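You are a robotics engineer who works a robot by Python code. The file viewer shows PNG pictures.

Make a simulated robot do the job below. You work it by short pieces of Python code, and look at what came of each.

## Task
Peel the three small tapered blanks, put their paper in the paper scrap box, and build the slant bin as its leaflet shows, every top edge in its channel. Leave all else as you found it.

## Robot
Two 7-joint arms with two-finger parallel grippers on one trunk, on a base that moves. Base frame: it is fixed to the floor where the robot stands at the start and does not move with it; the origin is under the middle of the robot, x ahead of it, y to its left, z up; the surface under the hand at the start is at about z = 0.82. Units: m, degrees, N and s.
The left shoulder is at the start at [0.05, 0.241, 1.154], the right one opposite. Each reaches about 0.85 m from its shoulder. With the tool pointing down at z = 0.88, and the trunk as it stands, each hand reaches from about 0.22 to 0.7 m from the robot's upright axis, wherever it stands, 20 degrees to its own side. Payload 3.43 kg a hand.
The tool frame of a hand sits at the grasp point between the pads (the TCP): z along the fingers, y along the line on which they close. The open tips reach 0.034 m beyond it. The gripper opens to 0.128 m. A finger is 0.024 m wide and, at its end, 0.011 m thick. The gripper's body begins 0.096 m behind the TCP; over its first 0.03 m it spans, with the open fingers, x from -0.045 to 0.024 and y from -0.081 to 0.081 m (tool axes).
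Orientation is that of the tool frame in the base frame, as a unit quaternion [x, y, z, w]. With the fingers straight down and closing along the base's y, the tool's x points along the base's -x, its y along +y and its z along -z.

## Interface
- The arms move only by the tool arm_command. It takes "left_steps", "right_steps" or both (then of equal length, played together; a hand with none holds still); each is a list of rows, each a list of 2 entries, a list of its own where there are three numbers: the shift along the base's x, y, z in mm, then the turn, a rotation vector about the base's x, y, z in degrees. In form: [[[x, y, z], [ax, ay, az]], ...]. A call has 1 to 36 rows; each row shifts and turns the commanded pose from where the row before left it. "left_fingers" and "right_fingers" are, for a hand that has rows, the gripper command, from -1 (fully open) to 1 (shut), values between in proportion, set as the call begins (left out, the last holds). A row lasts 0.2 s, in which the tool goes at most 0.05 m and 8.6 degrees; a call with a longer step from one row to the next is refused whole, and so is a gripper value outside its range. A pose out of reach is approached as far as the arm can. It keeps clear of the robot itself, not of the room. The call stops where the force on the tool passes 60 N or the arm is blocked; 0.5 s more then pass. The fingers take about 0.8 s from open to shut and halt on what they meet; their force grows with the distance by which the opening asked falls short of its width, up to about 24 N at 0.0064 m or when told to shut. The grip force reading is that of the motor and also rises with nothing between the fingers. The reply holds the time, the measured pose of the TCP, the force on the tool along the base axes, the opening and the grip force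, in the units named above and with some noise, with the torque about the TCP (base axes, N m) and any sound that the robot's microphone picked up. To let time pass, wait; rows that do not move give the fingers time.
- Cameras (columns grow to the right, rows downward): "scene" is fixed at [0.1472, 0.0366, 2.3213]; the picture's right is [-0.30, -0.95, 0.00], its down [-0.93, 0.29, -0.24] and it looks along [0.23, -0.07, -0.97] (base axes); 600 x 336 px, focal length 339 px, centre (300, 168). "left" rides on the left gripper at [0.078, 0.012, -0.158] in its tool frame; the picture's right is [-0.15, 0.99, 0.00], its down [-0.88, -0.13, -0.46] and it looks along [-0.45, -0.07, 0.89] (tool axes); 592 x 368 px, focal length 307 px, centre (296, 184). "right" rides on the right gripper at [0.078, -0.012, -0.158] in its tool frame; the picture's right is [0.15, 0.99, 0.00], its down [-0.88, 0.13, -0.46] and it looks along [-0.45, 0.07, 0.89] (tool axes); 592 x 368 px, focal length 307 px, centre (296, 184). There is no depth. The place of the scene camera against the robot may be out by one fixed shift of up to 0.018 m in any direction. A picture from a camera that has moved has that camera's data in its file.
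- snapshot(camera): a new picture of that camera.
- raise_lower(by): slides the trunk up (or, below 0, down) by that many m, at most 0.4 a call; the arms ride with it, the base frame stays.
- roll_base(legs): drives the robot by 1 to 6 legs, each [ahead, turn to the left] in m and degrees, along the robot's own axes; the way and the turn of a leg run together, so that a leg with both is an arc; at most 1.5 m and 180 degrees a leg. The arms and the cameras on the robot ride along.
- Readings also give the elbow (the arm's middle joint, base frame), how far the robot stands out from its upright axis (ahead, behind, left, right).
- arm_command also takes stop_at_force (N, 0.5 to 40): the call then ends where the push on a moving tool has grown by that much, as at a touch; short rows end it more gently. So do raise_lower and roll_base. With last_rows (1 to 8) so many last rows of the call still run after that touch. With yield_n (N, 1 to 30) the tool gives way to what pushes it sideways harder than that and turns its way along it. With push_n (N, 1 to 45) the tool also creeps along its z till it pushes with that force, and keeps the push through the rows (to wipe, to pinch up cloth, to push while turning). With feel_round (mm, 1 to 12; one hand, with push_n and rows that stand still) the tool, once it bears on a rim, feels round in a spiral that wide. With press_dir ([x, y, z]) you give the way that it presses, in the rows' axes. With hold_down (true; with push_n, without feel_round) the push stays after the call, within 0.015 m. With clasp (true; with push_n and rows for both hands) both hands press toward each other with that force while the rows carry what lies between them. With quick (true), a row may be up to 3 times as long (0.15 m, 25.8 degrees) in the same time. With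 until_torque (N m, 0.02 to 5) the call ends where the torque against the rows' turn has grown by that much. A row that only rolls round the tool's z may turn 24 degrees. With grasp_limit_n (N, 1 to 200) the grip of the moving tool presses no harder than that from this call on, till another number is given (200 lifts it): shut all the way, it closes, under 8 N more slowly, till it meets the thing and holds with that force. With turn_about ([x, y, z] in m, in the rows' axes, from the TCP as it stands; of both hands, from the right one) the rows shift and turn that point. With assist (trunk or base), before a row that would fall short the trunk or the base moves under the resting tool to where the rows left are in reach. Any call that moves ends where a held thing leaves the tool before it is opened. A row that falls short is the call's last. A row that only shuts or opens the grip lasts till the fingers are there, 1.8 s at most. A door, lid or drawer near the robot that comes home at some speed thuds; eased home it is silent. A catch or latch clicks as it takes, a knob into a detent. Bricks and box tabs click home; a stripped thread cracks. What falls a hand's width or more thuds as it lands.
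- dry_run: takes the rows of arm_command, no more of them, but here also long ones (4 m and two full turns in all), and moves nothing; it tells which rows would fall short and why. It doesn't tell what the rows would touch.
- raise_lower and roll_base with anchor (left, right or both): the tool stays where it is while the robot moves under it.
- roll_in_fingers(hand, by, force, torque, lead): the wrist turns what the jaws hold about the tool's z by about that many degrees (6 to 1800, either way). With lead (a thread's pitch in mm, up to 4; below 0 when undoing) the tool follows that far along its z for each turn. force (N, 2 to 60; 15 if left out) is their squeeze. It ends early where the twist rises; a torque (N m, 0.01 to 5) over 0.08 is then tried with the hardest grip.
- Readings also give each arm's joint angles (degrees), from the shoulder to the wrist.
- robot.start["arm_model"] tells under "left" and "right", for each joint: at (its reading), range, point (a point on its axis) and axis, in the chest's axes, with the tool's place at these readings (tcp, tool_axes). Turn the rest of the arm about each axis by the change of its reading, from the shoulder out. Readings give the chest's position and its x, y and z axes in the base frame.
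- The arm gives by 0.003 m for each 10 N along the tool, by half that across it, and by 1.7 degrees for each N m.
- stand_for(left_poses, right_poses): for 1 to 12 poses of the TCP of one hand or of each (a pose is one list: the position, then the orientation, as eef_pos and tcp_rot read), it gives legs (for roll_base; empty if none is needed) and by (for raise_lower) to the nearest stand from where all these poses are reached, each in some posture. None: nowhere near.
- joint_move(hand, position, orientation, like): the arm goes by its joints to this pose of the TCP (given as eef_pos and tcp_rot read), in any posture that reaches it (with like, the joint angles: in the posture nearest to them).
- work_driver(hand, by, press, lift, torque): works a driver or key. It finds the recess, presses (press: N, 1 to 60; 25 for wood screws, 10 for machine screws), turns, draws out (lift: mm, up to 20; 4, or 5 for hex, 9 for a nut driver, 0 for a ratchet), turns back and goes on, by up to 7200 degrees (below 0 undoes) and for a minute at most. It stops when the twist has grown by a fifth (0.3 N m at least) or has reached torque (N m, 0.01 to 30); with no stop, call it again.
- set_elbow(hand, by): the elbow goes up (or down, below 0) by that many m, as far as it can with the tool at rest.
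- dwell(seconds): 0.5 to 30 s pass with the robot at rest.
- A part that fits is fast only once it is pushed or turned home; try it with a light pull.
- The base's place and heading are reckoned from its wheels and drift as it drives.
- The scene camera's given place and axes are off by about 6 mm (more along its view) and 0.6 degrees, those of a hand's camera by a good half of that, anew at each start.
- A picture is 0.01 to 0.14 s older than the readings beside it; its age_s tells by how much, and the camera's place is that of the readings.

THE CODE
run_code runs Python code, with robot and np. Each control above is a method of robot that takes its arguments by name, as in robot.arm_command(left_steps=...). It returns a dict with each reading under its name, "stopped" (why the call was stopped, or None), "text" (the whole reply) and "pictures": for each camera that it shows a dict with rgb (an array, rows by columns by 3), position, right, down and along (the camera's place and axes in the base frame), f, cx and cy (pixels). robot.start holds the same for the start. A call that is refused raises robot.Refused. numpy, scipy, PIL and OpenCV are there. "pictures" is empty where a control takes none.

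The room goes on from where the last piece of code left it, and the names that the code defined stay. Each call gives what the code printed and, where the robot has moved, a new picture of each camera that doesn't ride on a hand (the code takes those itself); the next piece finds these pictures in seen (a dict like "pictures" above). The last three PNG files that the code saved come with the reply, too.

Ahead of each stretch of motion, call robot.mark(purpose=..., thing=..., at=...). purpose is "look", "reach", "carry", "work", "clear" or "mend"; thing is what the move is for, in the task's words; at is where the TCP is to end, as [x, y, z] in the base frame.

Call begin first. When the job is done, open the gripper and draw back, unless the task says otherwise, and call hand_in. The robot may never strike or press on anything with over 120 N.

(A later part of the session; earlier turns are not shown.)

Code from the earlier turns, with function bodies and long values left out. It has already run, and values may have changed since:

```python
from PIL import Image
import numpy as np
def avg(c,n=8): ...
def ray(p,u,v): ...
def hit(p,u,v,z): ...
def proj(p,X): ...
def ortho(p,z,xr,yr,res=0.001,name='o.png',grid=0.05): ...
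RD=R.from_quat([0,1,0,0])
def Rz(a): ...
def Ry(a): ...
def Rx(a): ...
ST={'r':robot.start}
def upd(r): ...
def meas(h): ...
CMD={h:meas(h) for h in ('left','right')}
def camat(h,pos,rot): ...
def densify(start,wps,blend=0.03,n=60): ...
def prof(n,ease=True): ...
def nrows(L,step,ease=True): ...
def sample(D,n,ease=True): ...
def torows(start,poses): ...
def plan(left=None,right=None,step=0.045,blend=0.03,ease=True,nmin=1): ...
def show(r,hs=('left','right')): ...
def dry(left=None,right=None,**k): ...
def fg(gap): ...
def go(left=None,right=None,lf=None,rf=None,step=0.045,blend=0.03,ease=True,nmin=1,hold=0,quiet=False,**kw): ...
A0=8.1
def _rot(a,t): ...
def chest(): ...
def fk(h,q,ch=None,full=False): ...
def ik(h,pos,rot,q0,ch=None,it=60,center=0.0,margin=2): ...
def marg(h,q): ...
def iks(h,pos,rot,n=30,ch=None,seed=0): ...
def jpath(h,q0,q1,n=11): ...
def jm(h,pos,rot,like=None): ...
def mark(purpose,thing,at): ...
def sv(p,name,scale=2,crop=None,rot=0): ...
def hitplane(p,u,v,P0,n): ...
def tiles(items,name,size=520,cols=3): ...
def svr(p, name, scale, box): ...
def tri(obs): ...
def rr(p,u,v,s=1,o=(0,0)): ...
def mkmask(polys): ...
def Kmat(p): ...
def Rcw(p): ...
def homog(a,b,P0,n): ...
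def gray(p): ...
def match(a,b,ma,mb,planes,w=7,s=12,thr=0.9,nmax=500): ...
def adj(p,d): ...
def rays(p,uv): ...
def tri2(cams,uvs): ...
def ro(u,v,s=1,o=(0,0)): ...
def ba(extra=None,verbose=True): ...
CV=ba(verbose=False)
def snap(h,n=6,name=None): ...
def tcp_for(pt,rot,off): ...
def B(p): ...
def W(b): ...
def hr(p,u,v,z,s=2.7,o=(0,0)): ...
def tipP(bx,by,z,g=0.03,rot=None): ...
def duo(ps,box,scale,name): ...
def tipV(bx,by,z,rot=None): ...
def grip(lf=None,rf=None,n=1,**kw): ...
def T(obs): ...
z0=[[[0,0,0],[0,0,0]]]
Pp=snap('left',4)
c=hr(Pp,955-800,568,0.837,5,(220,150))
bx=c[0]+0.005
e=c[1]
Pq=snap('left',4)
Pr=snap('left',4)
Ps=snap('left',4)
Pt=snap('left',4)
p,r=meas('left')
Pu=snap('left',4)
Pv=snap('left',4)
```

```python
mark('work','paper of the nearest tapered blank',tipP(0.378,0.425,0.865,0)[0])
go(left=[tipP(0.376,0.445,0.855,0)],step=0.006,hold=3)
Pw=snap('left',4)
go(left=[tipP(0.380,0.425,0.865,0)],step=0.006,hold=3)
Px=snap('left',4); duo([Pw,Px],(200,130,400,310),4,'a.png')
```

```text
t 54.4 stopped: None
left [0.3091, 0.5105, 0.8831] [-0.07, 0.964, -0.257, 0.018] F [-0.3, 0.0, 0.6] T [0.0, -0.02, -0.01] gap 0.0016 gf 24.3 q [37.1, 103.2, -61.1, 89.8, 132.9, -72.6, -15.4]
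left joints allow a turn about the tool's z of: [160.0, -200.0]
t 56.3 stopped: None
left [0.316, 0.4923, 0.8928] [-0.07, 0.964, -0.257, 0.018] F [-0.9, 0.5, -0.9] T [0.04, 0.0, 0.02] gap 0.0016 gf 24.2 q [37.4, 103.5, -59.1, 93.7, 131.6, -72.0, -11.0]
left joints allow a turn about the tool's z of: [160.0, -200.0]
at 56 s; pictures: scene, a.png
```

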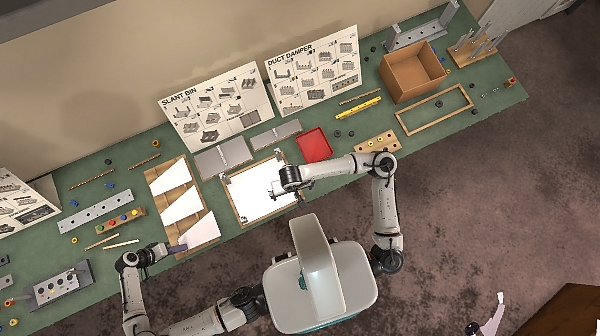

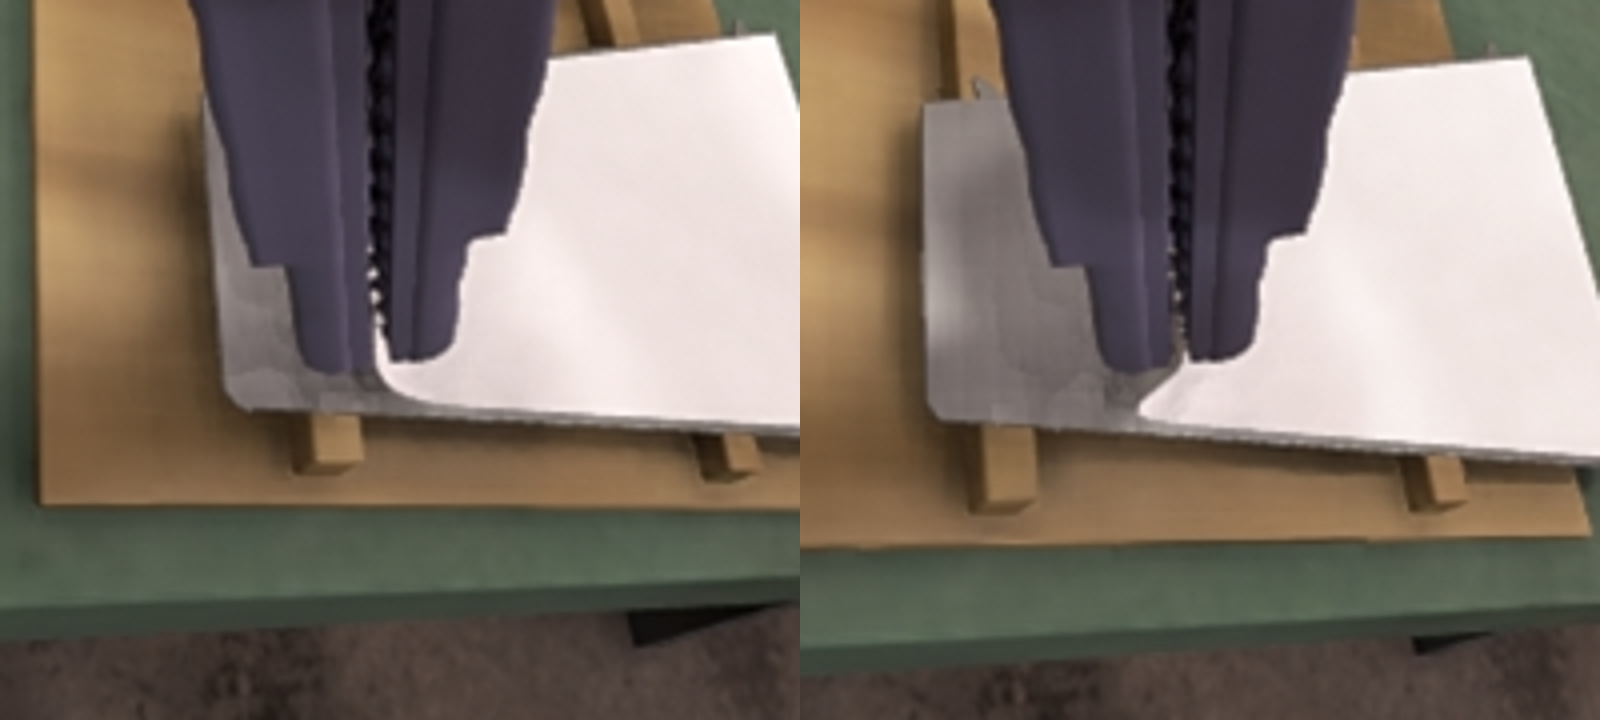

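```python
o=(200,130)
for z in (0.835,0.84): print(z,'near',hr(Px,137,418,z,4,o),'far',hr(Px,122,103,z,4,o),'bigfar',hr(Px,730,58,z,4,o),'front',hr(Px,338,410,z,4,o))
print('right strip',hr(Px,1435-800,503,0.8335,4,o),hr(Px,1467-800,498,0.8335,4,o))
def chest_at(x,y,hd,z=1.154): return (np.array([x,y,z]),Rz(hd).as_matrix())
def lean(yaw,tilt,roll=0):
    # tool z tilted from straight down by tilt toward the compass direction yaw; roll about tool z
    return Rz(yaw)*Ry(-tilt)*RD*Rz(roll)
ch=chest_at(0,0,35)
print(ik('left',*CMD['left'],ST['r']['left_joint angles'],ch)[:2])
for tp,yaw,tilt in (((0.405,0.365,0.836),85,35),((0.385,0.405,0.836),60,45)):
  for roll in (0,90,-90,180):
    rt=lean(yaw,tilt,roll); ps=tcp_for(W(tp),rt,[0,0,0.034])
    q,e,pts=ik('right',ps,rt,ST['r']['right_joint angles'],ch,center=1.0)
    print(tp,roll,q.round(0),round(e,4),'elbow',(ch[1].T@(pts[3]-ch[0])).round(2),'wrist',(ch[1].T@(pts[5]-ch[0])).round(2))
```

```text
0.835 near [0.3709 0.457  0.835 ] far [0.4341 0.4565 0.835 ] bigfar [0.4849 0.2741 0.835 ] front [0.3739 0.418  0.835 ]
0.84 near [0.3691 0.459  0.84  ] far [0.4306 0.4584 0.84  ] bigfar [0.4801 0.2808 0.84  ] front [0.372  0.4209 0.84  ]
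right strip [0.3568 0.3489 0.8335] [0.3579 0.3396 0.8335]
(array([  66.0427,   32.3355,  -50.2438,   58.5048,   89.1916, -104.1488,   -4.1464]), np.float64(4.56149873251033e-06))
(0.405, 0.365, 0.836) 0 [  89.    6. -107.   87. -114.   45. -136.] 0.0 elbow [ 0.36 -0.26 -0.01] wrist [ 0.43  0.02 -0.1 ]
(0.405, 0.365, 0.836) 90 [  81.    8.  -97.   87. -120.   53.  -51.] 0.0 elbow [ 0.36 -0.26 -0.05] wrist [ 0.43  0.02 -0.1 ]
(0.405, 0.365, 0.836) -90 [ 118.  -14. -145.   91. -130.   10. -170.] 0.017 elbow [ 0.32 -0.16  0.13] wrist [ 0.41  0.02 -0.11]
(0.405, 0.365, 0.836) 180 [  81.    8.  -97.   87. -119.   52.   39.] 0.0 elbow [ 0.36 -0.26 -0.05] wrist [ 0.43  0.02 -0.1 ]
(0.385, 0.405, 0.836) 0 [  86.   -8. -110.   84. -140.   61.  -90.] 0.0 elbow [ 0.35 -0.18 -0.03] wrist [ 0.35  0.11 -0.13]
(0.385, 0.405, 0.836) 90 [  85.   -8. -108.   84. -141.   62.   -1.] 0.0 elbow [ 0.35 -0.18 -0.03] wrist [ 0.35  0.11 -0.13]
(0.385, 0.405, 0.836) -90 [ 102.  -17. -127.   84. -130.   49. -164.] 0.0 elbow [ 0.34 -0.14  0.05] wrist [ 0.35  0.11 -0.13]
(0.385, 0.405, 0.836) 180 [  83.   -7. -107.   84. -143.   64.   87.] 0.0 elbow [ 0.35 -0.18 -0.04] wrist [ 0.35  0.11 -0.13]
at 56 s; pictures: none, as the robot has not moved
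```

```python
def base(legs,**kw):
    r=upd(robot.roll_base(legs=[[float(a),float(b)] for a,b in legs],**kw))
    for h in CMD: CMD[h]=meas(h)
    print('base',r['robot x, y, heading'],'stands out',r['stands out'],'chest',r['chest position']); show(r); return r
rotH=lean(60,45)
def pressP(bx,by,z,rot=None):
    rot=rot or rotH
    return (tcp_for(W([bx,by,z]),rot,[0.012,0,0.034]),rot)
mark('reach','nearest tapered blank (to hold it down)',pressP(0.405,0.368,0.836)[0])
base([[0,35]],anchor='left')
Py=snap('left',3); Ry0=snap('right',3)
def two(a,b,name,s=1.35):
    ims=[Image.fromarray(p['rgb'][::-1,::-1].copy()).resize((int(592*s),int(368*s)),Image.LANCZOS) for p in (a,b)]
    Wd=Image.new('RGB',(ims[0].width*2,ims[0].height)); Wd.paste(ims[0],(0,0)); Wd.paste(ims[1],(ims[0].width,0)); Wd.save(name)
two(Py,Ry0,'a.png')
```

```text
base [-0.002, 0.0018, 34.8] stands out [0.644, 0.28, 0.467, 0.358] chest [-0.0007, -0.0007, 1.1519]
t 62.4 stopped: None
left [0.3178, 0.4898, 0.8922] [-0.068, 0.963, -0.26, 0.018] F [-0.1, 0.8, 0.4] T [-0.01, 0.0, 0.0] gap 0.0016 gf 23.8 q [67.9, 33.0, -54.2, 57.7, 92.3, -102.4, -4.3]
right [0.3111, 0.204, 1.0745] [-0.299, 0.954, -0.001, 0.0] F [0.6, 0.7, 0.1] T [-0.04, 0.03, 0.02] gap 0.1279 gf 0.0 q [108.6, 15.3, -81.3, 98.9, -69.9, 100.2, -93.2]
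at 62 s; pictures: scene, a.png
```

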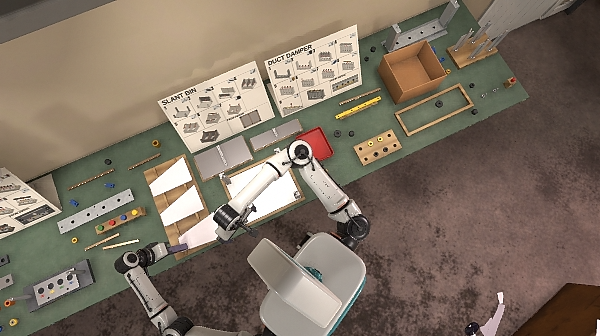

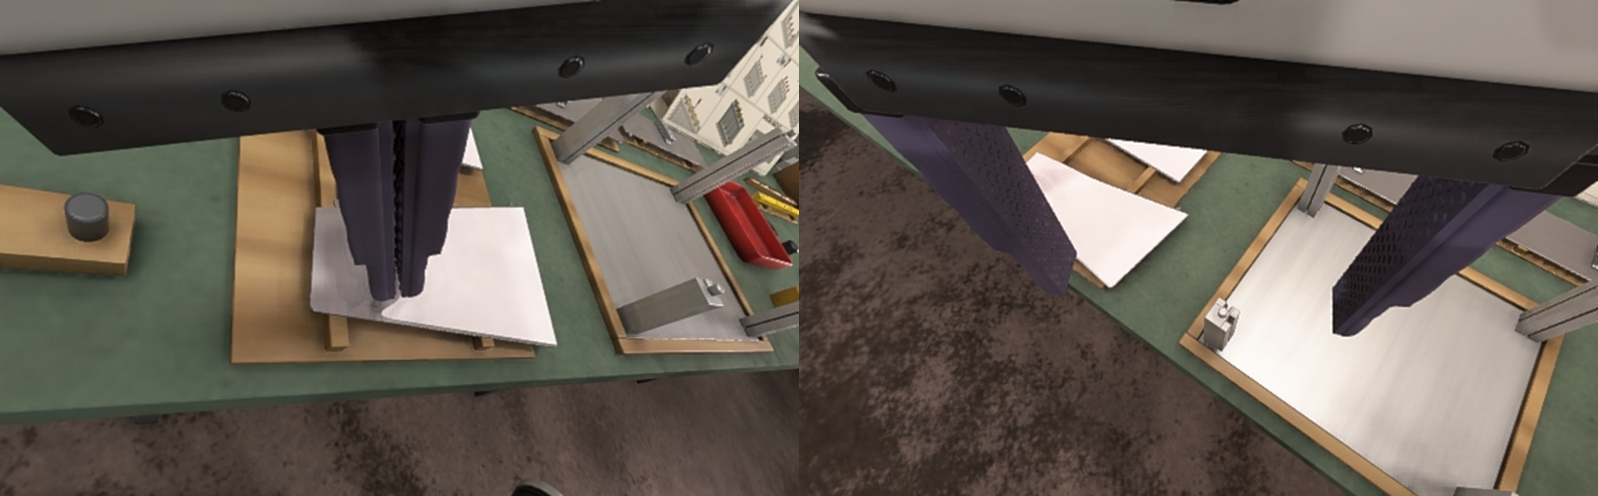

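```python
def boxpts(lo,hi,d=0.008):
    g=[np.linspace(a,b,max(2,int((b-a)/d)+1)) for a,b in zip(lo,hi)]
    X=np.stack(np.meshgrid(*g,indexing='ij'),-1).reshape(-1,3)
    return X[(np.isclose(X,lo)|np.isclose(X,hi)).any(1)]
def handpts(gap,fingers=True):
    P_=[boxpts((-0.045,-0.081,-0.126),(0.024,0.081,-0.096)),boxpts((-0.05,-0.06,-0.175),(0.045,0.06,-0.126)),boxpts((0.05,-0.035,-0.2),(0.105,0.035,-0.145)),boxpts((-0.045,-0.045,-0.28),(0.045,0.045,-0.175),0.015)]
    if fingers:
        for s in (1,-1):
            for lo,hi in (((-0.012,gap/2,0.0),(0.012,gap/2+0.011,0.034)),((-0.013,gap/2,-0.096),(0.013,gap/2+0.018,0.0))):
                P_.append(boxpts(lo,hi,0.005)*[1,s,1])
    return np.vstack(P_)
OBS={'postFL':((0.362,0.157,0.82),(0.386,0.181,0.905)),'postFR':((0.362,-0.088,0.82),(0.386,-0.064,0.905)),'postBL':((0.555,0.157,0.82),(0.58,0.181,0.965)),'postBR':((0.555,-0.088,0.82),(0.58,-0.064,0.965)),
     'bench':((0.334,-1.3,0.79),(0.96,2,0.82)),'rack':((0.575,0.56,0.82),(0.62,0.78,0.885)),'pins':((0.385,0.555,0.82),(0.42,0.64,0.85))}
MB=Rz(A0).as_matrix()
def clear(poses,gap,fingers=True,skip=()):
    H=handpts(gap,fingers); out={}
    for p,r in poses:
        X=(p+r.apply(H))@MB
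        for k,(lo,hi) in OBS.items():
            if k in skip: continue
            d=np.linalg.norm(np.maximum(0,np.maximum(np.array(lo)-X,X-np.array(hi))),axis=1).min()
            out[k]=min(out.get(k,9),round(float(d),3))
    return {k:v for k,v in out.items() if v<0.04}
print('post',B(hit(CV['L3'],*ro(1060,852,2.7),0.955)),B(hit(CV['R0'],240+1182/4.5,60+253/4.5,0.9)),B(hit(CV['R0'],240+153/4.5,60+241/4.5,0.9)))
w=[(np.array([0.32,0.31,0.97]),lean(52,30)),pressP(0.402,0.364,0.856),pressP(0.405,0.368,0.843)]
print(clear(plan(right=w,step=0.02)[0]['right'],0)); dry(right=w)
```

```text
post [0.5726 0.1598 0.955 ] [0.3807 0.163  0.9   ] [ 0.3785 -0.087   0.9   ]
{'bench': 0.023}
9 every row is in reach
at 62 s; pictures: scene
```

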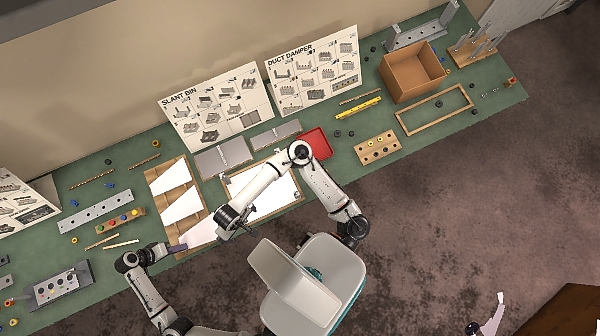

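```python
w[-1]=pressP(0.405,0.368,0.840)
go(right=w,rf=1,step=0.04)
r=upd(robot.arm_command(right_steps=z0*4,push_n=18,press_dir=[0,0,-1],hold_down=True)); show(r); CMD['right']=meas('right')
two(snap('left',3),snap('right',3),'a.png')
```

```text
t 64.8 stopped: None
right [0.3433, 0.4068, 0.8721] [-0.462, 0.8, 0.193, 0.331] F [-0.4, 0.7, 0.2] T [0.01, -0.01, 0.04] gap 0.0 gf 18.7 q [88.9, -1.0, -109.2, 91.9, -140.2, 61.2, -91.0]
right joints allow a turn about the tool's z of: [290.0, -100.0]
t 65.7 stopped: None
left [0.3173, 0.4893, 0.8941] [-0.068, 0.963, -0.259, 0.019] F [1.0, 0.1, -0.3] T [0.08, -0.05, 0.05] gap 0.0016 gf 23.9 q [67.9, 33.0, -54.2, 57.7, 92.2, -102.3, -4.3]
right [0.3428, 0.4073, 0.8684] [-0.459, 0.799, 0.195, 0.336] F [-0.4, -4.6, 17.6] T [0.09, -0.14, -0.04] gap 0.0 gf 18.7 q [87.9, -1.2, -109.9, 91.6, -142.3, 61.1, -89.8]
right joints allow a turn about the tool's z of: [290.0, -100.0]
at 66 s; pictures: scene, a.png
```

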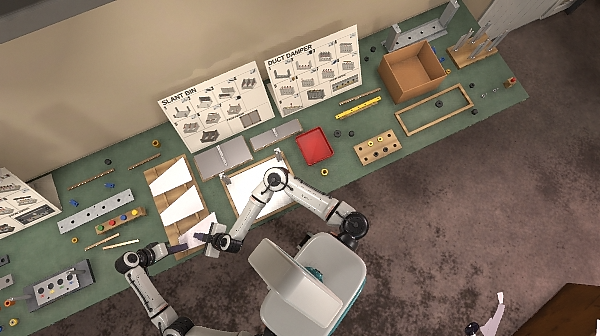

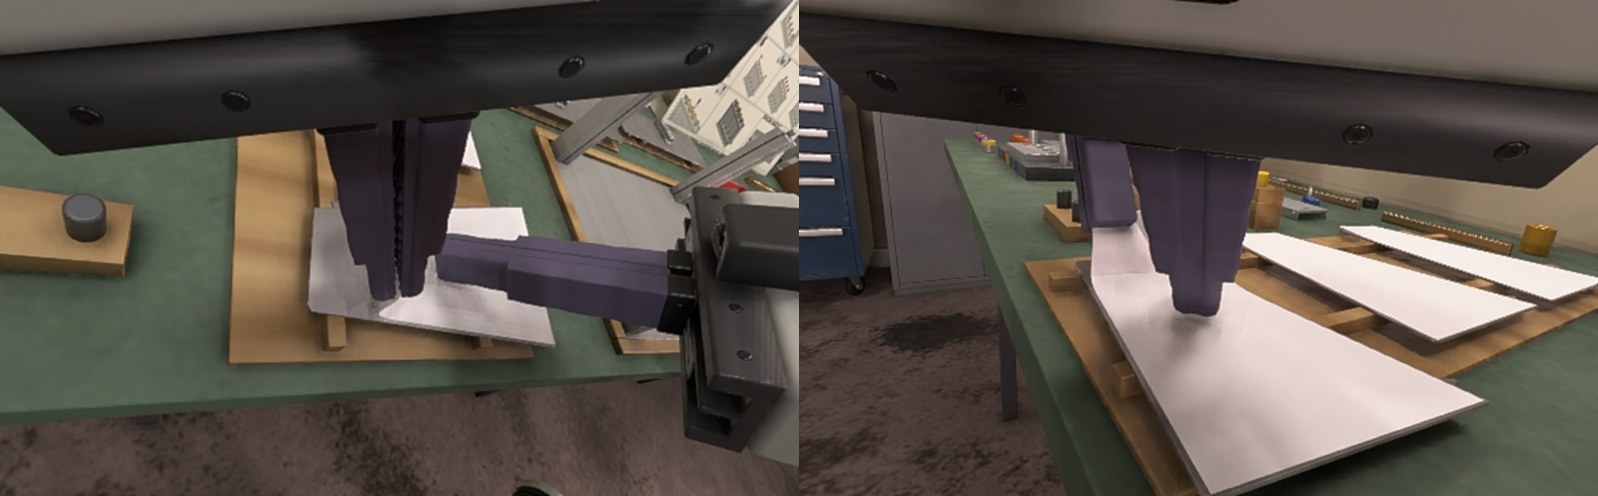

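```python
mark('work','paper of the nearest tapered blank',tipP(0.382,0.412,0.897,0)[0])
CMD['left']=meas('left')
for by,z in ((0.42,0.878),(0.412,0.895)):
    r=go(left=[tipP(0.382,by,z,0)],step=0.005,hold=3,quiet=True); print(r['left_contact_force'],r['left_finger_gap'],r['right_contact_force'])
two(snap('left',3),snap('right',3),'a.png')
```

```text
[0.9, -0.6, -1.2] 0.0016 [0.2, -3.1, 18.3]
[0.3, -1.1, -2.0] 0.0016 [0.3, -3.3, 18.0]
at 70 s; pictures: scene, a.png
```

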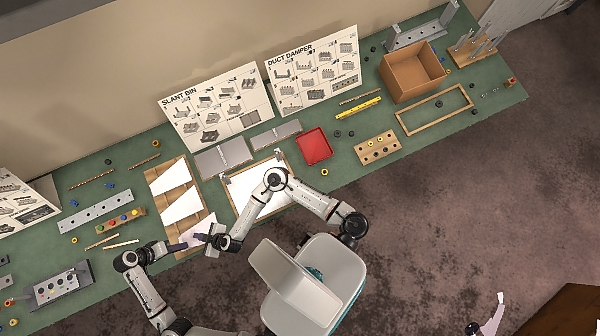

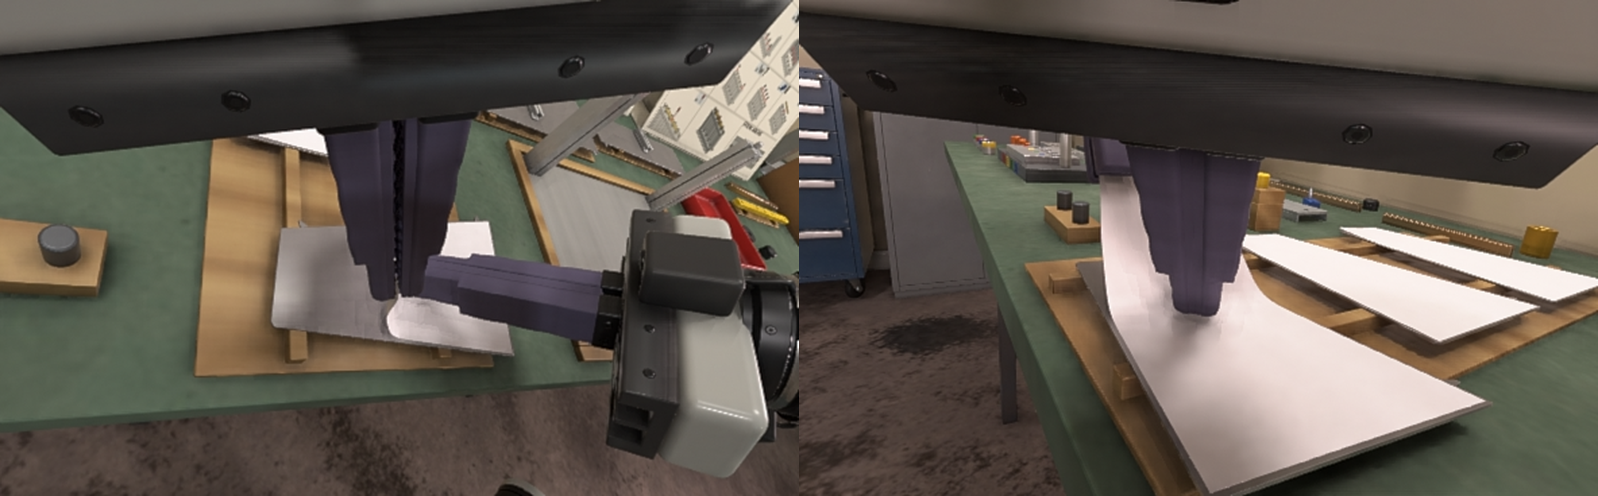

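```python
from scipy.spatial import cKDTree
def hh(pl,pr,gl=0.002,gr=0.0):
    a=pl[0]+pl[1].apply(handpts(gl)); b=pr[0]+pr[1].apply(handpts(gr))
    return round(float(cKDTree(a).query(b)[0].min()),3)
rotH2=lean(48,40)
Rp2=pressP(0.388,0.418,0.836,rotH2)
Ls=[tipP(0.402,0.368,0.886,0),tipP(0.415,0.345,0.92,0),tipP(0.43,0.315,0.96,0),tipP(0.44,0.285,1.0,0),tipP(0.44,0.275,1.03,0)]
print([hh(l,Rp2) for l in Ls])
wr=[pressP(0.395,0.362,0.848),pressP(0.345,0.365,0.850,lean(54,42)),pressP(0.345,0.418,0.850,rotH2),pressP(0.388,0.418,0.846,rotH2),pressP(0.388,0.418,0.840,rotH2)]
wl=[tipP(0.384,0.408,0.889,0),tipP(0.386,0.40,0.889,0),Ls[0]]
Pz,n=plan(wl,wr,step=0.02,blend=0.01); print([hh(a,b) for a,b in zip(Pz['left'],Pz['right'])]); print(clear(Pz['right'],0))
dry(wl,wr,step=0.02,blend=0.01)
```

```text
[0.006, 0.009, 0.009, 0.038, 0.055]
[0.033, 0.028, 0.026, 0.03, 0.024, 0.023, 0.024, 0.012, 0.005, 0.005]
{'bench': 0.02}
10 right hand would fall short: row 7 (row 7: the arm would meet the robot's body; short by 0.014 m and 1.0 degrees; another posture of the arm reaches the last pose; with assist the robot looks for a place from which the rows are in reach)
at 70 s; pictures: scene
```

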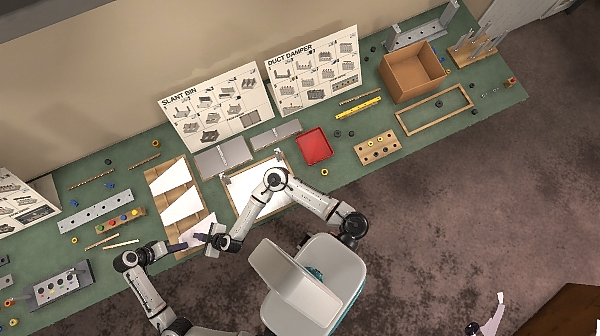

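```python
rotH2=lean(58,47)
rotP2=Rz(A0-10)*Ry(8)*Rx(-28)*RD
Rp2=pressP(0.385,0.415,0.836,rotH2)
Ls=[tipP(0.422,0.385,0.875,0,rotP2),tipP(0.435,0.36,0.905,0,rotP2),tipP(0.45,0.325,0.95,0,rotP2),tipP(0.45,0.29,1.0,0,rotP2),tipP(0.44,0.275,1.03,0,rotP2)]
print([hh(l,Rp2) for l in Ls])
wr=[pressP(0.395,0.360,0.848),pressP(0.358,0.365,0.850,rotH2),pressP(0.360,0.412,0.848,rotH2),pressP(0.385,0.415,0.846,rotH2),pressP(0.385,0.415,0.840,rotH2)]
wl=[tipP(0.388,0.41,0.889,0),tipP(0.408,0.40,0.886,0,rotP2),Ls[0]]
Pz,n=plan(wl,wr,step=0.016,blend=0.008); print([hh(a,b) for a,b in zip(Pz['left'],Pz['right'])]); print(clear(Pz['right'],0))
dry(wl,wr,step=0.016,blend=0.008); dry(wl+Ls[1:])
```

```text
[0.018, 0.043, 0.028, 0.042, 0.053]
[0.033, 0.032, 0.03, 0.034, 0.03, 0.026, 0.023, 0.019, 0.018, 0.019]
{'bench': 0.02}
10 every row is in reach
8 every row is in reach
at 70 s; pictures: scene
```

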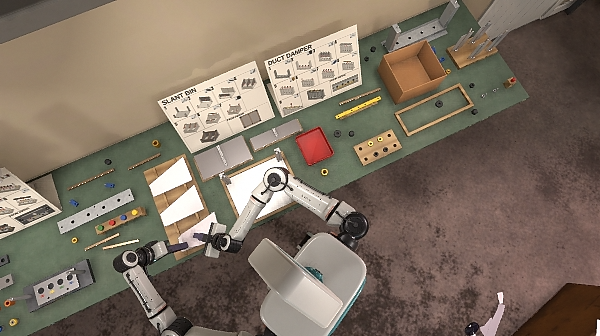

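```python
mark('work','nearest tapered blank (hold the bare part down)',Rp2[0])
go(wl,wr,step=0.016,blend=0.008,quiet=True)
two(snap('left',3),snap('right',3),'b.png')
r=upd(robot.arm_command(right_steps=z0*4,push_n=25,press_dir=[0,0,-1],hold_down=True)); show(r); CMD['right']=meas('right')
two(snap('left',3),snap('right',3),'a.png')
```

```text
t 73.5 stopped: None
left [0.3675, 0.4564, 0.9044] [-0.002, 0.968, -0.241, -0.071] F [0.6, 0.0, 0.2] T [0.02, 0.01, 0.01] gap 0.0016 gf 24.0 q [80.3, 10.1, -61.5, 23.9, 85.2, -109.9, -19.2]
right [0.3135, 0.4494, 0.8557] [-0.445, 0.799, 0.193, 0.356] F [-0.8, -6.8, 24.7] T [0.16, -0.17, -0.01] gap 0.0 gf 18.7 q [84.5, -12.0, -110.5, 79.3, -143.6, 61.9, -88.5]
right joints allow a turn about the tool's z of: [280.0, -50.0]
at 74 s; pictures: scene, b.png, a.png
```

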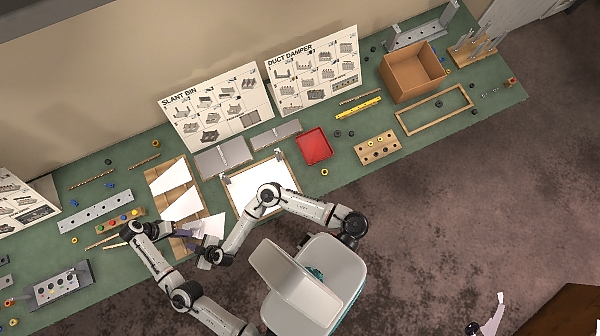

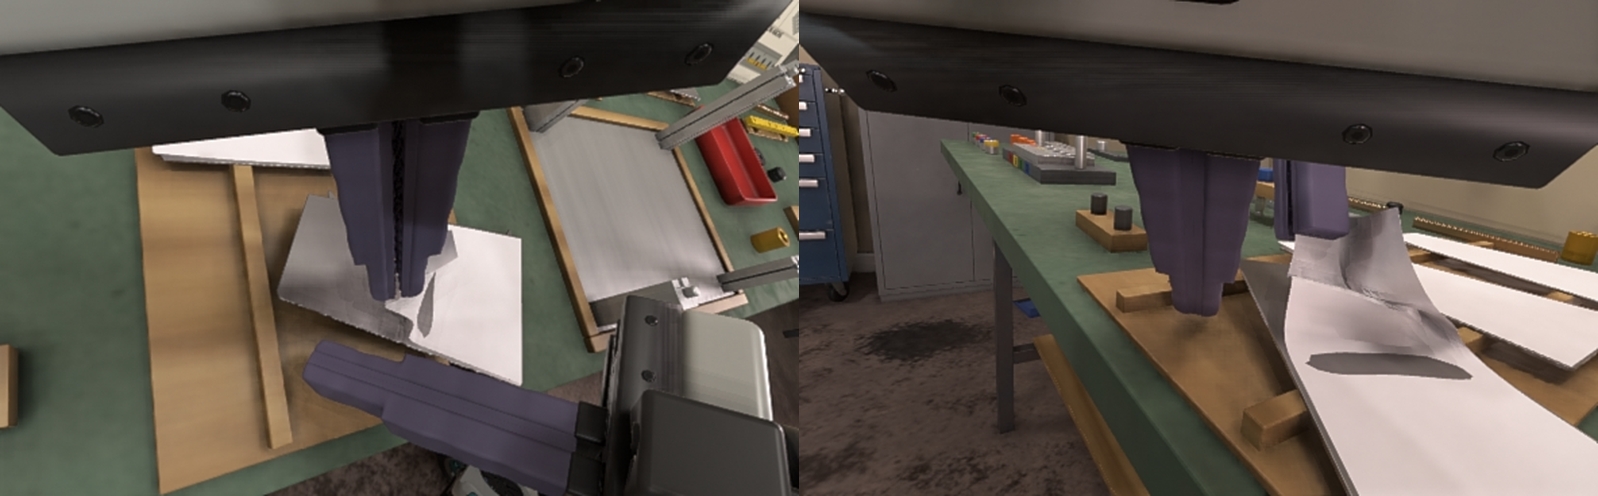

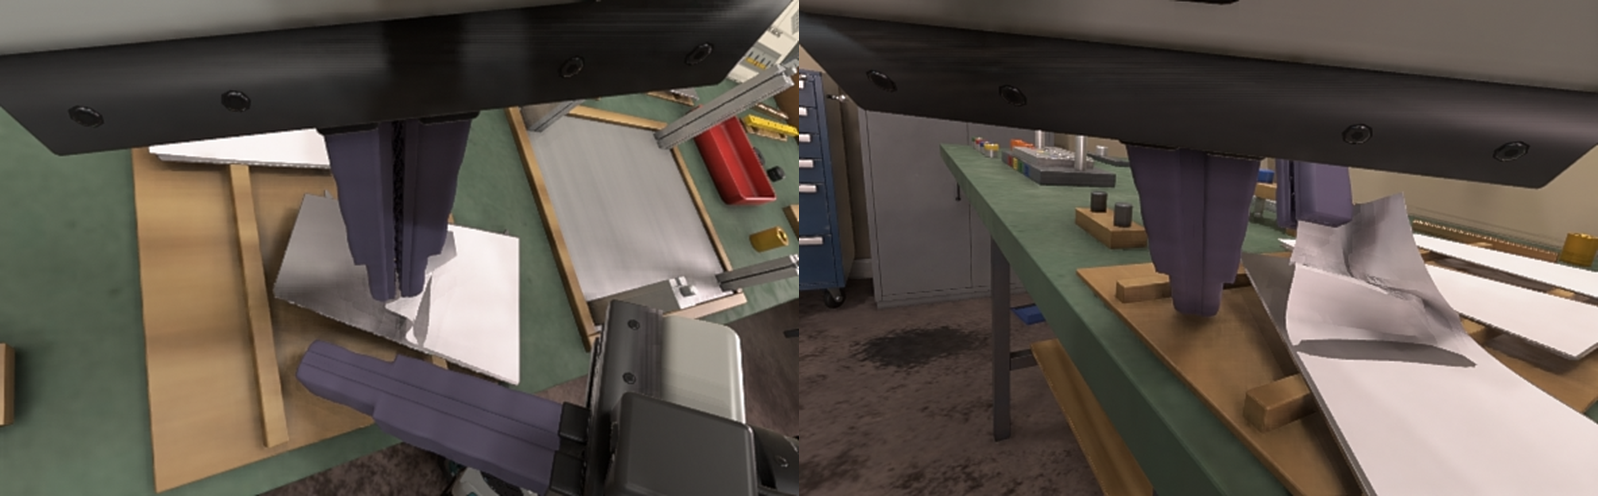

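```python
La=snap('left',5); Ra=snap('right',5)
svr(La,'a.png',5,(160,110,440,330)); svr(Ra,'b.png',4,(250,110,592,368))
```

```text
at 74 s; pictures: a.png, b.png
```

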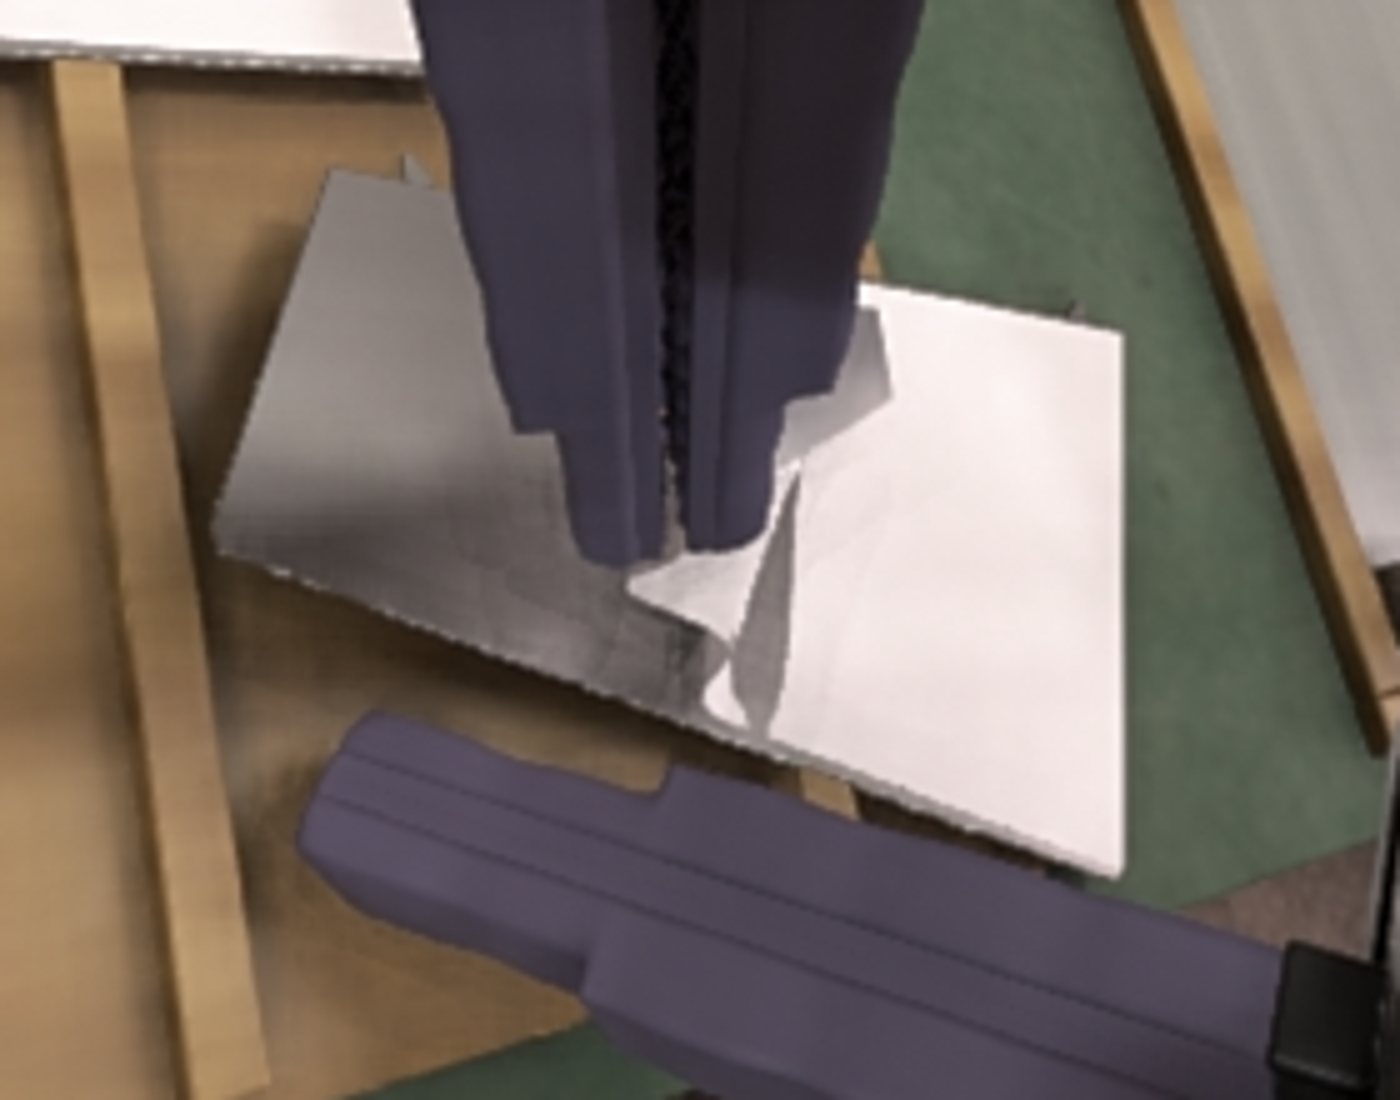

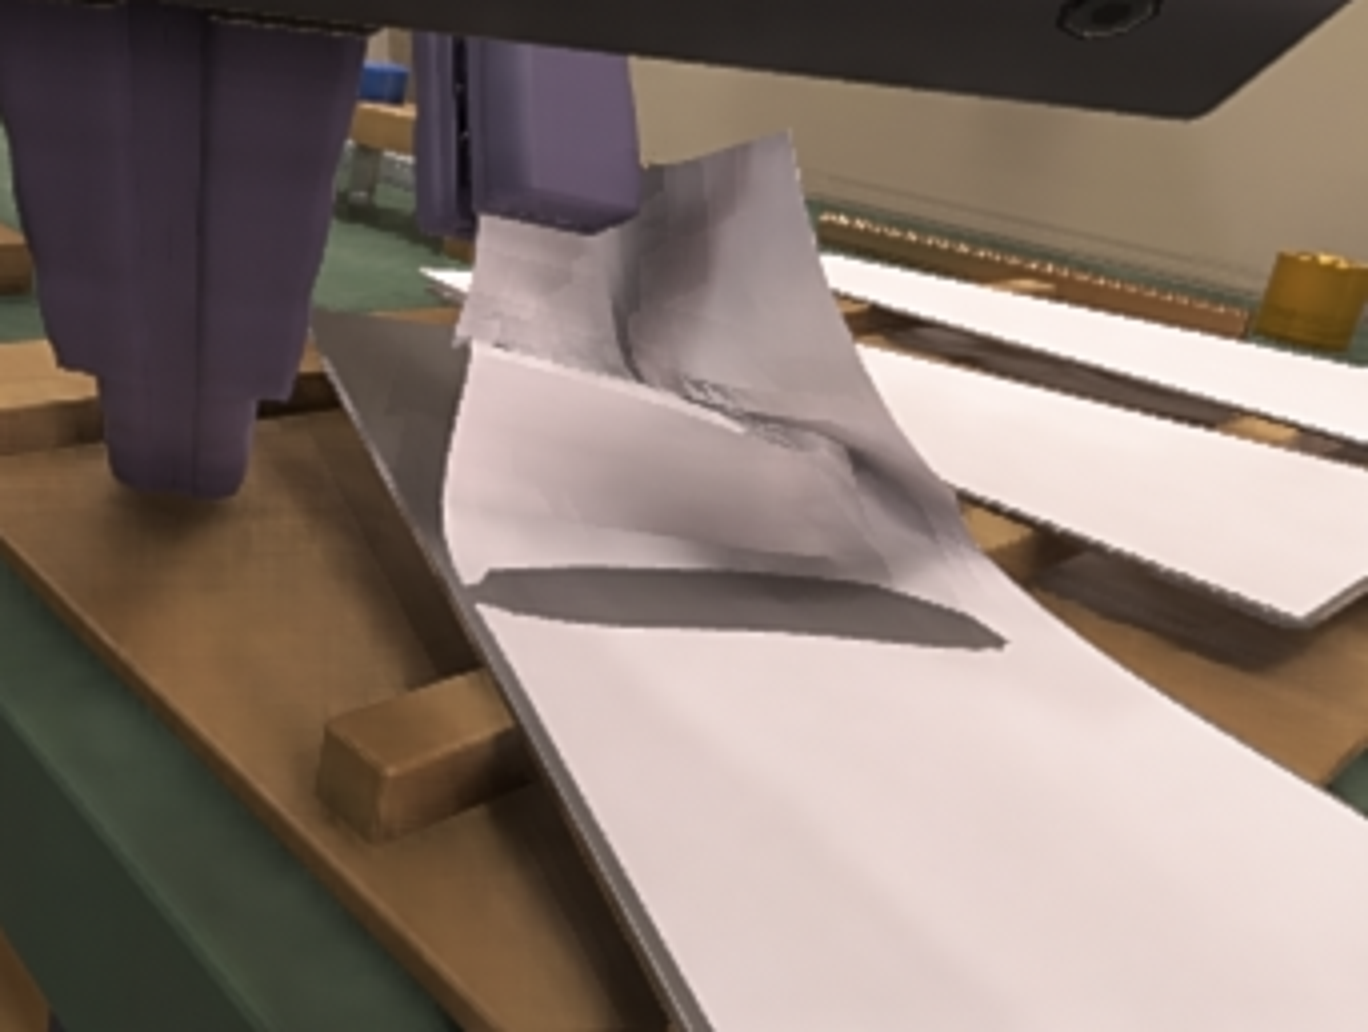

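```python
o=(160,110)
print('sn',T([(La,*ro(218,550,5,o)),(Ra,*ro(322,362,4,(250,110)))]))
for z in (0.832,0.835,0.84): print(z,[hr(La,u,v,z,5,o)[:2].round(3).tolist() for u,v in ((218,550),(330,168),(1120,880),(1123,333),(760,738))])
print('strip',hr(La,195,1098,0.8335,5,o),hr(La,268,1083,0.8335,5,o), 'right cam strip',hr(Ra,382,768,0.8335,4,(250,110)),hr(Ra,328,722,0.8335,4,(250,110)))
p,r=meas('left'); print('left tip',B(p+r.apply([0,0,0.034])))
```

```text
sn (array([0.4276, 0.4334, 0.8367]), [[-0.7, 1.2], [1.2, -0.2]])
0.832 [[0.428, 0.433], [0.488, 0.406], [0.347, 0.283], [0.45, 0.237], [0.386, 0.351]]
0.835 [[0.427, 0.434], [0.486, 0.407], [0.348, 0.286], [0.449, 0.24], [0.386, 0.353]]
0.84 [[0.426, 0.435], [0.484, 0.409], [0.348, 0.291], [0.448, 0.246], [0.386, 0.356]]
strip [0.3589 0.4465 0.8335] [0.358  0.4375 0.8335] right cam strip [0.3555 0.338  0.8335] [0.3556 0.3462 0.8335]
left tip [0.4213 0.385  0.8747]
at 74 s; pictures: none, as the robot has not moved
```

```python
mark('mend','nearest tapered blank',tipP(0.378,0.42,0.912,0)[0])
go(right=[pressP(0.378,0.412,0.845,rotH2),pressP(0.338,0.395,0.852,rotH2)],step=0.02,blend=0.006,quiet=True)
go(left=[tipP(0.412,0.388,0.905,0,Rz(A0-8)*Ry(5)*Rx(-29)*RD),tipP(0.402,0.394,0.914,0,Rz(A0-5)*Ry(3)*Rx(-29)*RD)],step=0.008,blend=0.005)
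two(snap('left',3),snap('right',3),'a.png')
```

```text
t 77.2 stopped: None
left [0.3433, 0.4639, 0.9417] [-0.036, 0.967, -0.251, -0.02] F [0.8, -0.1, -0.6] T [0.05, 0.01, -0.02] gap 0.0016 gf 24.1 q [75.9, 25.2, -56.8, 51.1, 92.0, -109.2, -3.2]
left joints allow a turn about the tool's z of: [160.0, -170.0]
at 77 s; pictures: scene, a.png
```

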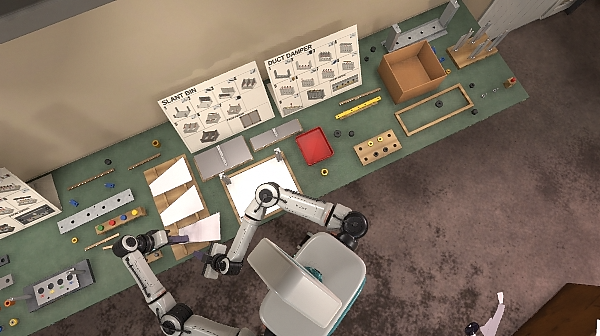

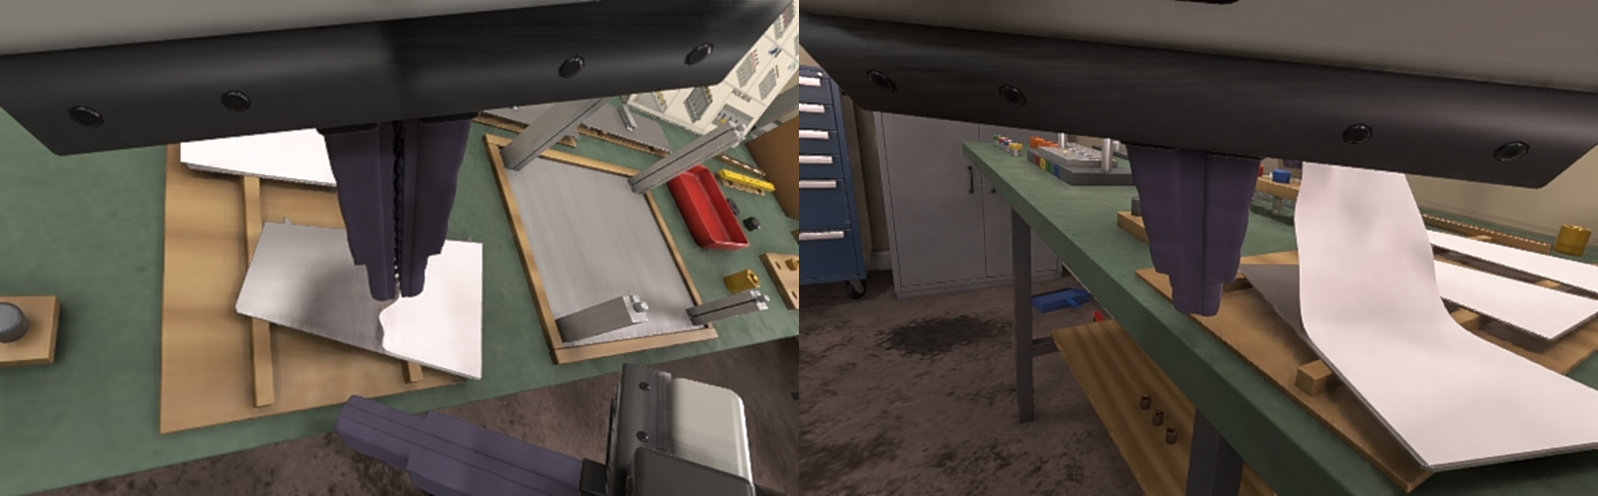

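```python
rotP3=Rz(A0+8)*Rx(-30)*RD
go(left=[tipP(0.374,0.412,0.912,0,rotP3)],step=0.008)
La=snap('left',3); Ra=snap('right',3); two(La,Ra,'a.png')
```

```text
t 79.8 stopped: None
left [0.3073, 0.4775, 0.94] [-0.134, 0.956, -0.258, 0.034] F [0.8, 0.7, -0.8] T [0.05, -0.03, -0.05] gap 0.0016 gf 23.8 q [70.2, 39.6, -54.9, 70.3, 98.3, -100.9, 11.2]
left joints allow a turn about the tool's z of: [180.0, -160.0]
at 80 s; pictures: scene, a.png
```

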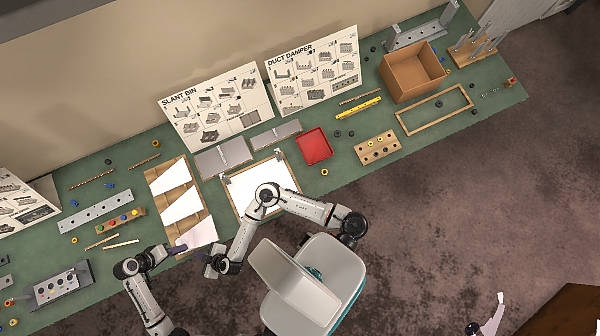

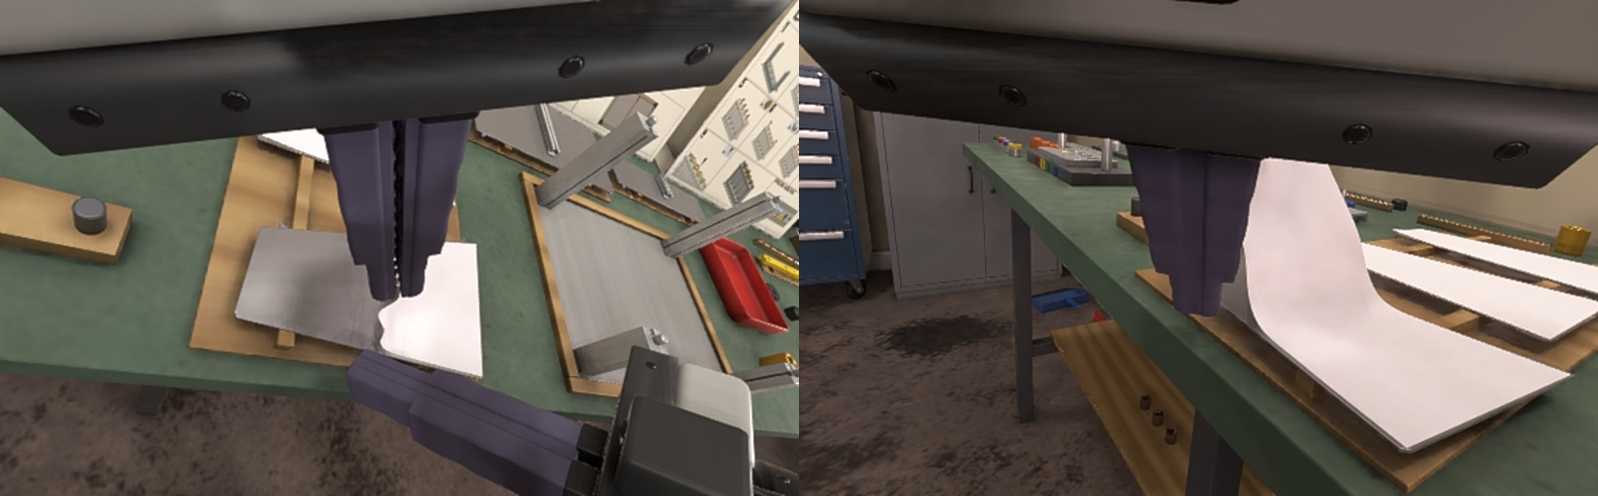

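```python
print('bn',T([(La,*ro(481,376,1.35)),(Ra,*ro(1408-799,453,1.35))]),'bf',T([(La,*ro(476,243,1.35)),(Ra,*ro(1573-799,376,1.35))]))
for z in (0.835,0.842): print(z,[hr(La,u,v,z,1.35)[:2].round(3).tolist() for u,v in ((236,316),(260,227),(390,349))])
for yaw,tilt,by in ((58,47,0.43),(62,45,0.43),(55,45,0.425)):
    rt=lean(yaw,tilt)
    wr=[pressP(0.342,by-0.005,0.850,rt),pressP(0.380,by,0.848,rt),pressP(0.380,by,0.836,rt)]
    dry(None,wr,step=0.012,blend=0.004); print([hh(CMD['left'],b) for b in wr])
```

```text
bn (array([0.3542, 0.2955, 0.8334]), [[0.7, -0.7], [-2.1, 0.9]]) bf (array([0.472 , 0.283 , 0.8345]), [[1.0, -0.7], [-2.4, 1.1]])
0.835 [[0.371, 0.471], [0.433, 0.467], [0.365, 0.372]]
0.842 [[0.368, 0.472], [0.428, 0.468], [0.362, 0.376]]
8 every row is in reach
[0.022, 0.004, 0.012]
9 every row is in reach
[0.02, 0.001, 0.009]
8 every row is in reach
[0.024, 0.004, 0.012]
at 80 s; pictures: scene
```

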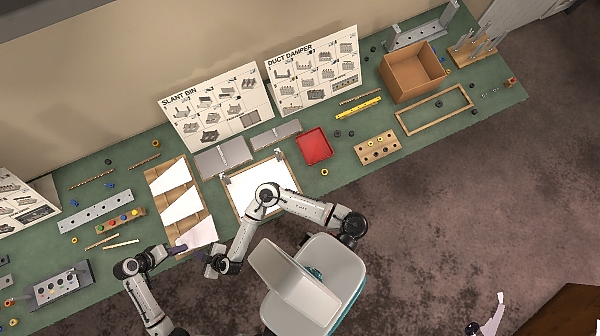

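```python
for yaw,tilt,by in ((55,55,0.43),(52,54,0.426),(57,58,0.43)):
    rt=lean(yaw,tilt)
    wr=[pressP(0.342,by-0.005,0.848,rt),pressP(0.380,by,0.845,rt),pressP(0.380,by,0.836,rt)]
    dry(None,wr,step=0.012,blend=0.004); print([hh(CMD['left'],b) for b in wr],clear(wr,0,False))
```

```text
10 every row is in reach
[0.029, 0.014, 0.021] {}
10 every row is in reach
[0.031, 0.014, 0.021] {}
11 every row is in reach
[0.03, 0.016, 0.024] {}
at 80 s; pictures: scene
```

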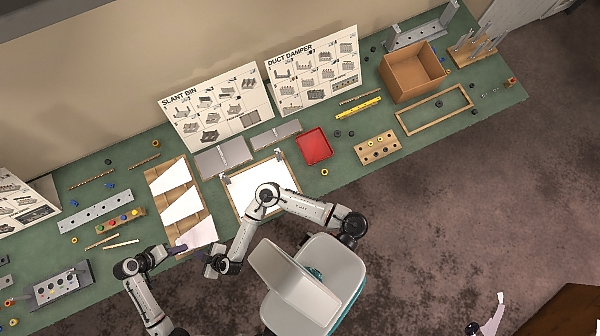

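```python
rotH3=lean(52,54)
wr=[pressP(0.342,0.424,0.848,rotH3),pressP(0.380,0.429,0.845,rotH3),pressP(0.380,0.429,0.838,rotH3)]
mark('work','nearest tapered blank (hold the bare part down)',wr[-1][0])
go(None,wr,step=0.016,blend=0.004)
two(snap('left',3),snap('right',3),'a.png')
```

```text
t 82.2 stopped: None
right [0.2989, 0.4616, 0.8624] [-0.393, 0.802, 0.203, 0.4] F [-4.5, -3.7, 14.1] T [0.2, 0.0, 0.01] gap 0.0 gf 18.4 q [78.4, -15.8, -107.0, 76.5, -154.0, 70.1, -84.0]
right joints allow a turn about the tool's z of: [260.0, -20.0]
at 82 s; pictures: scene, a.png
```

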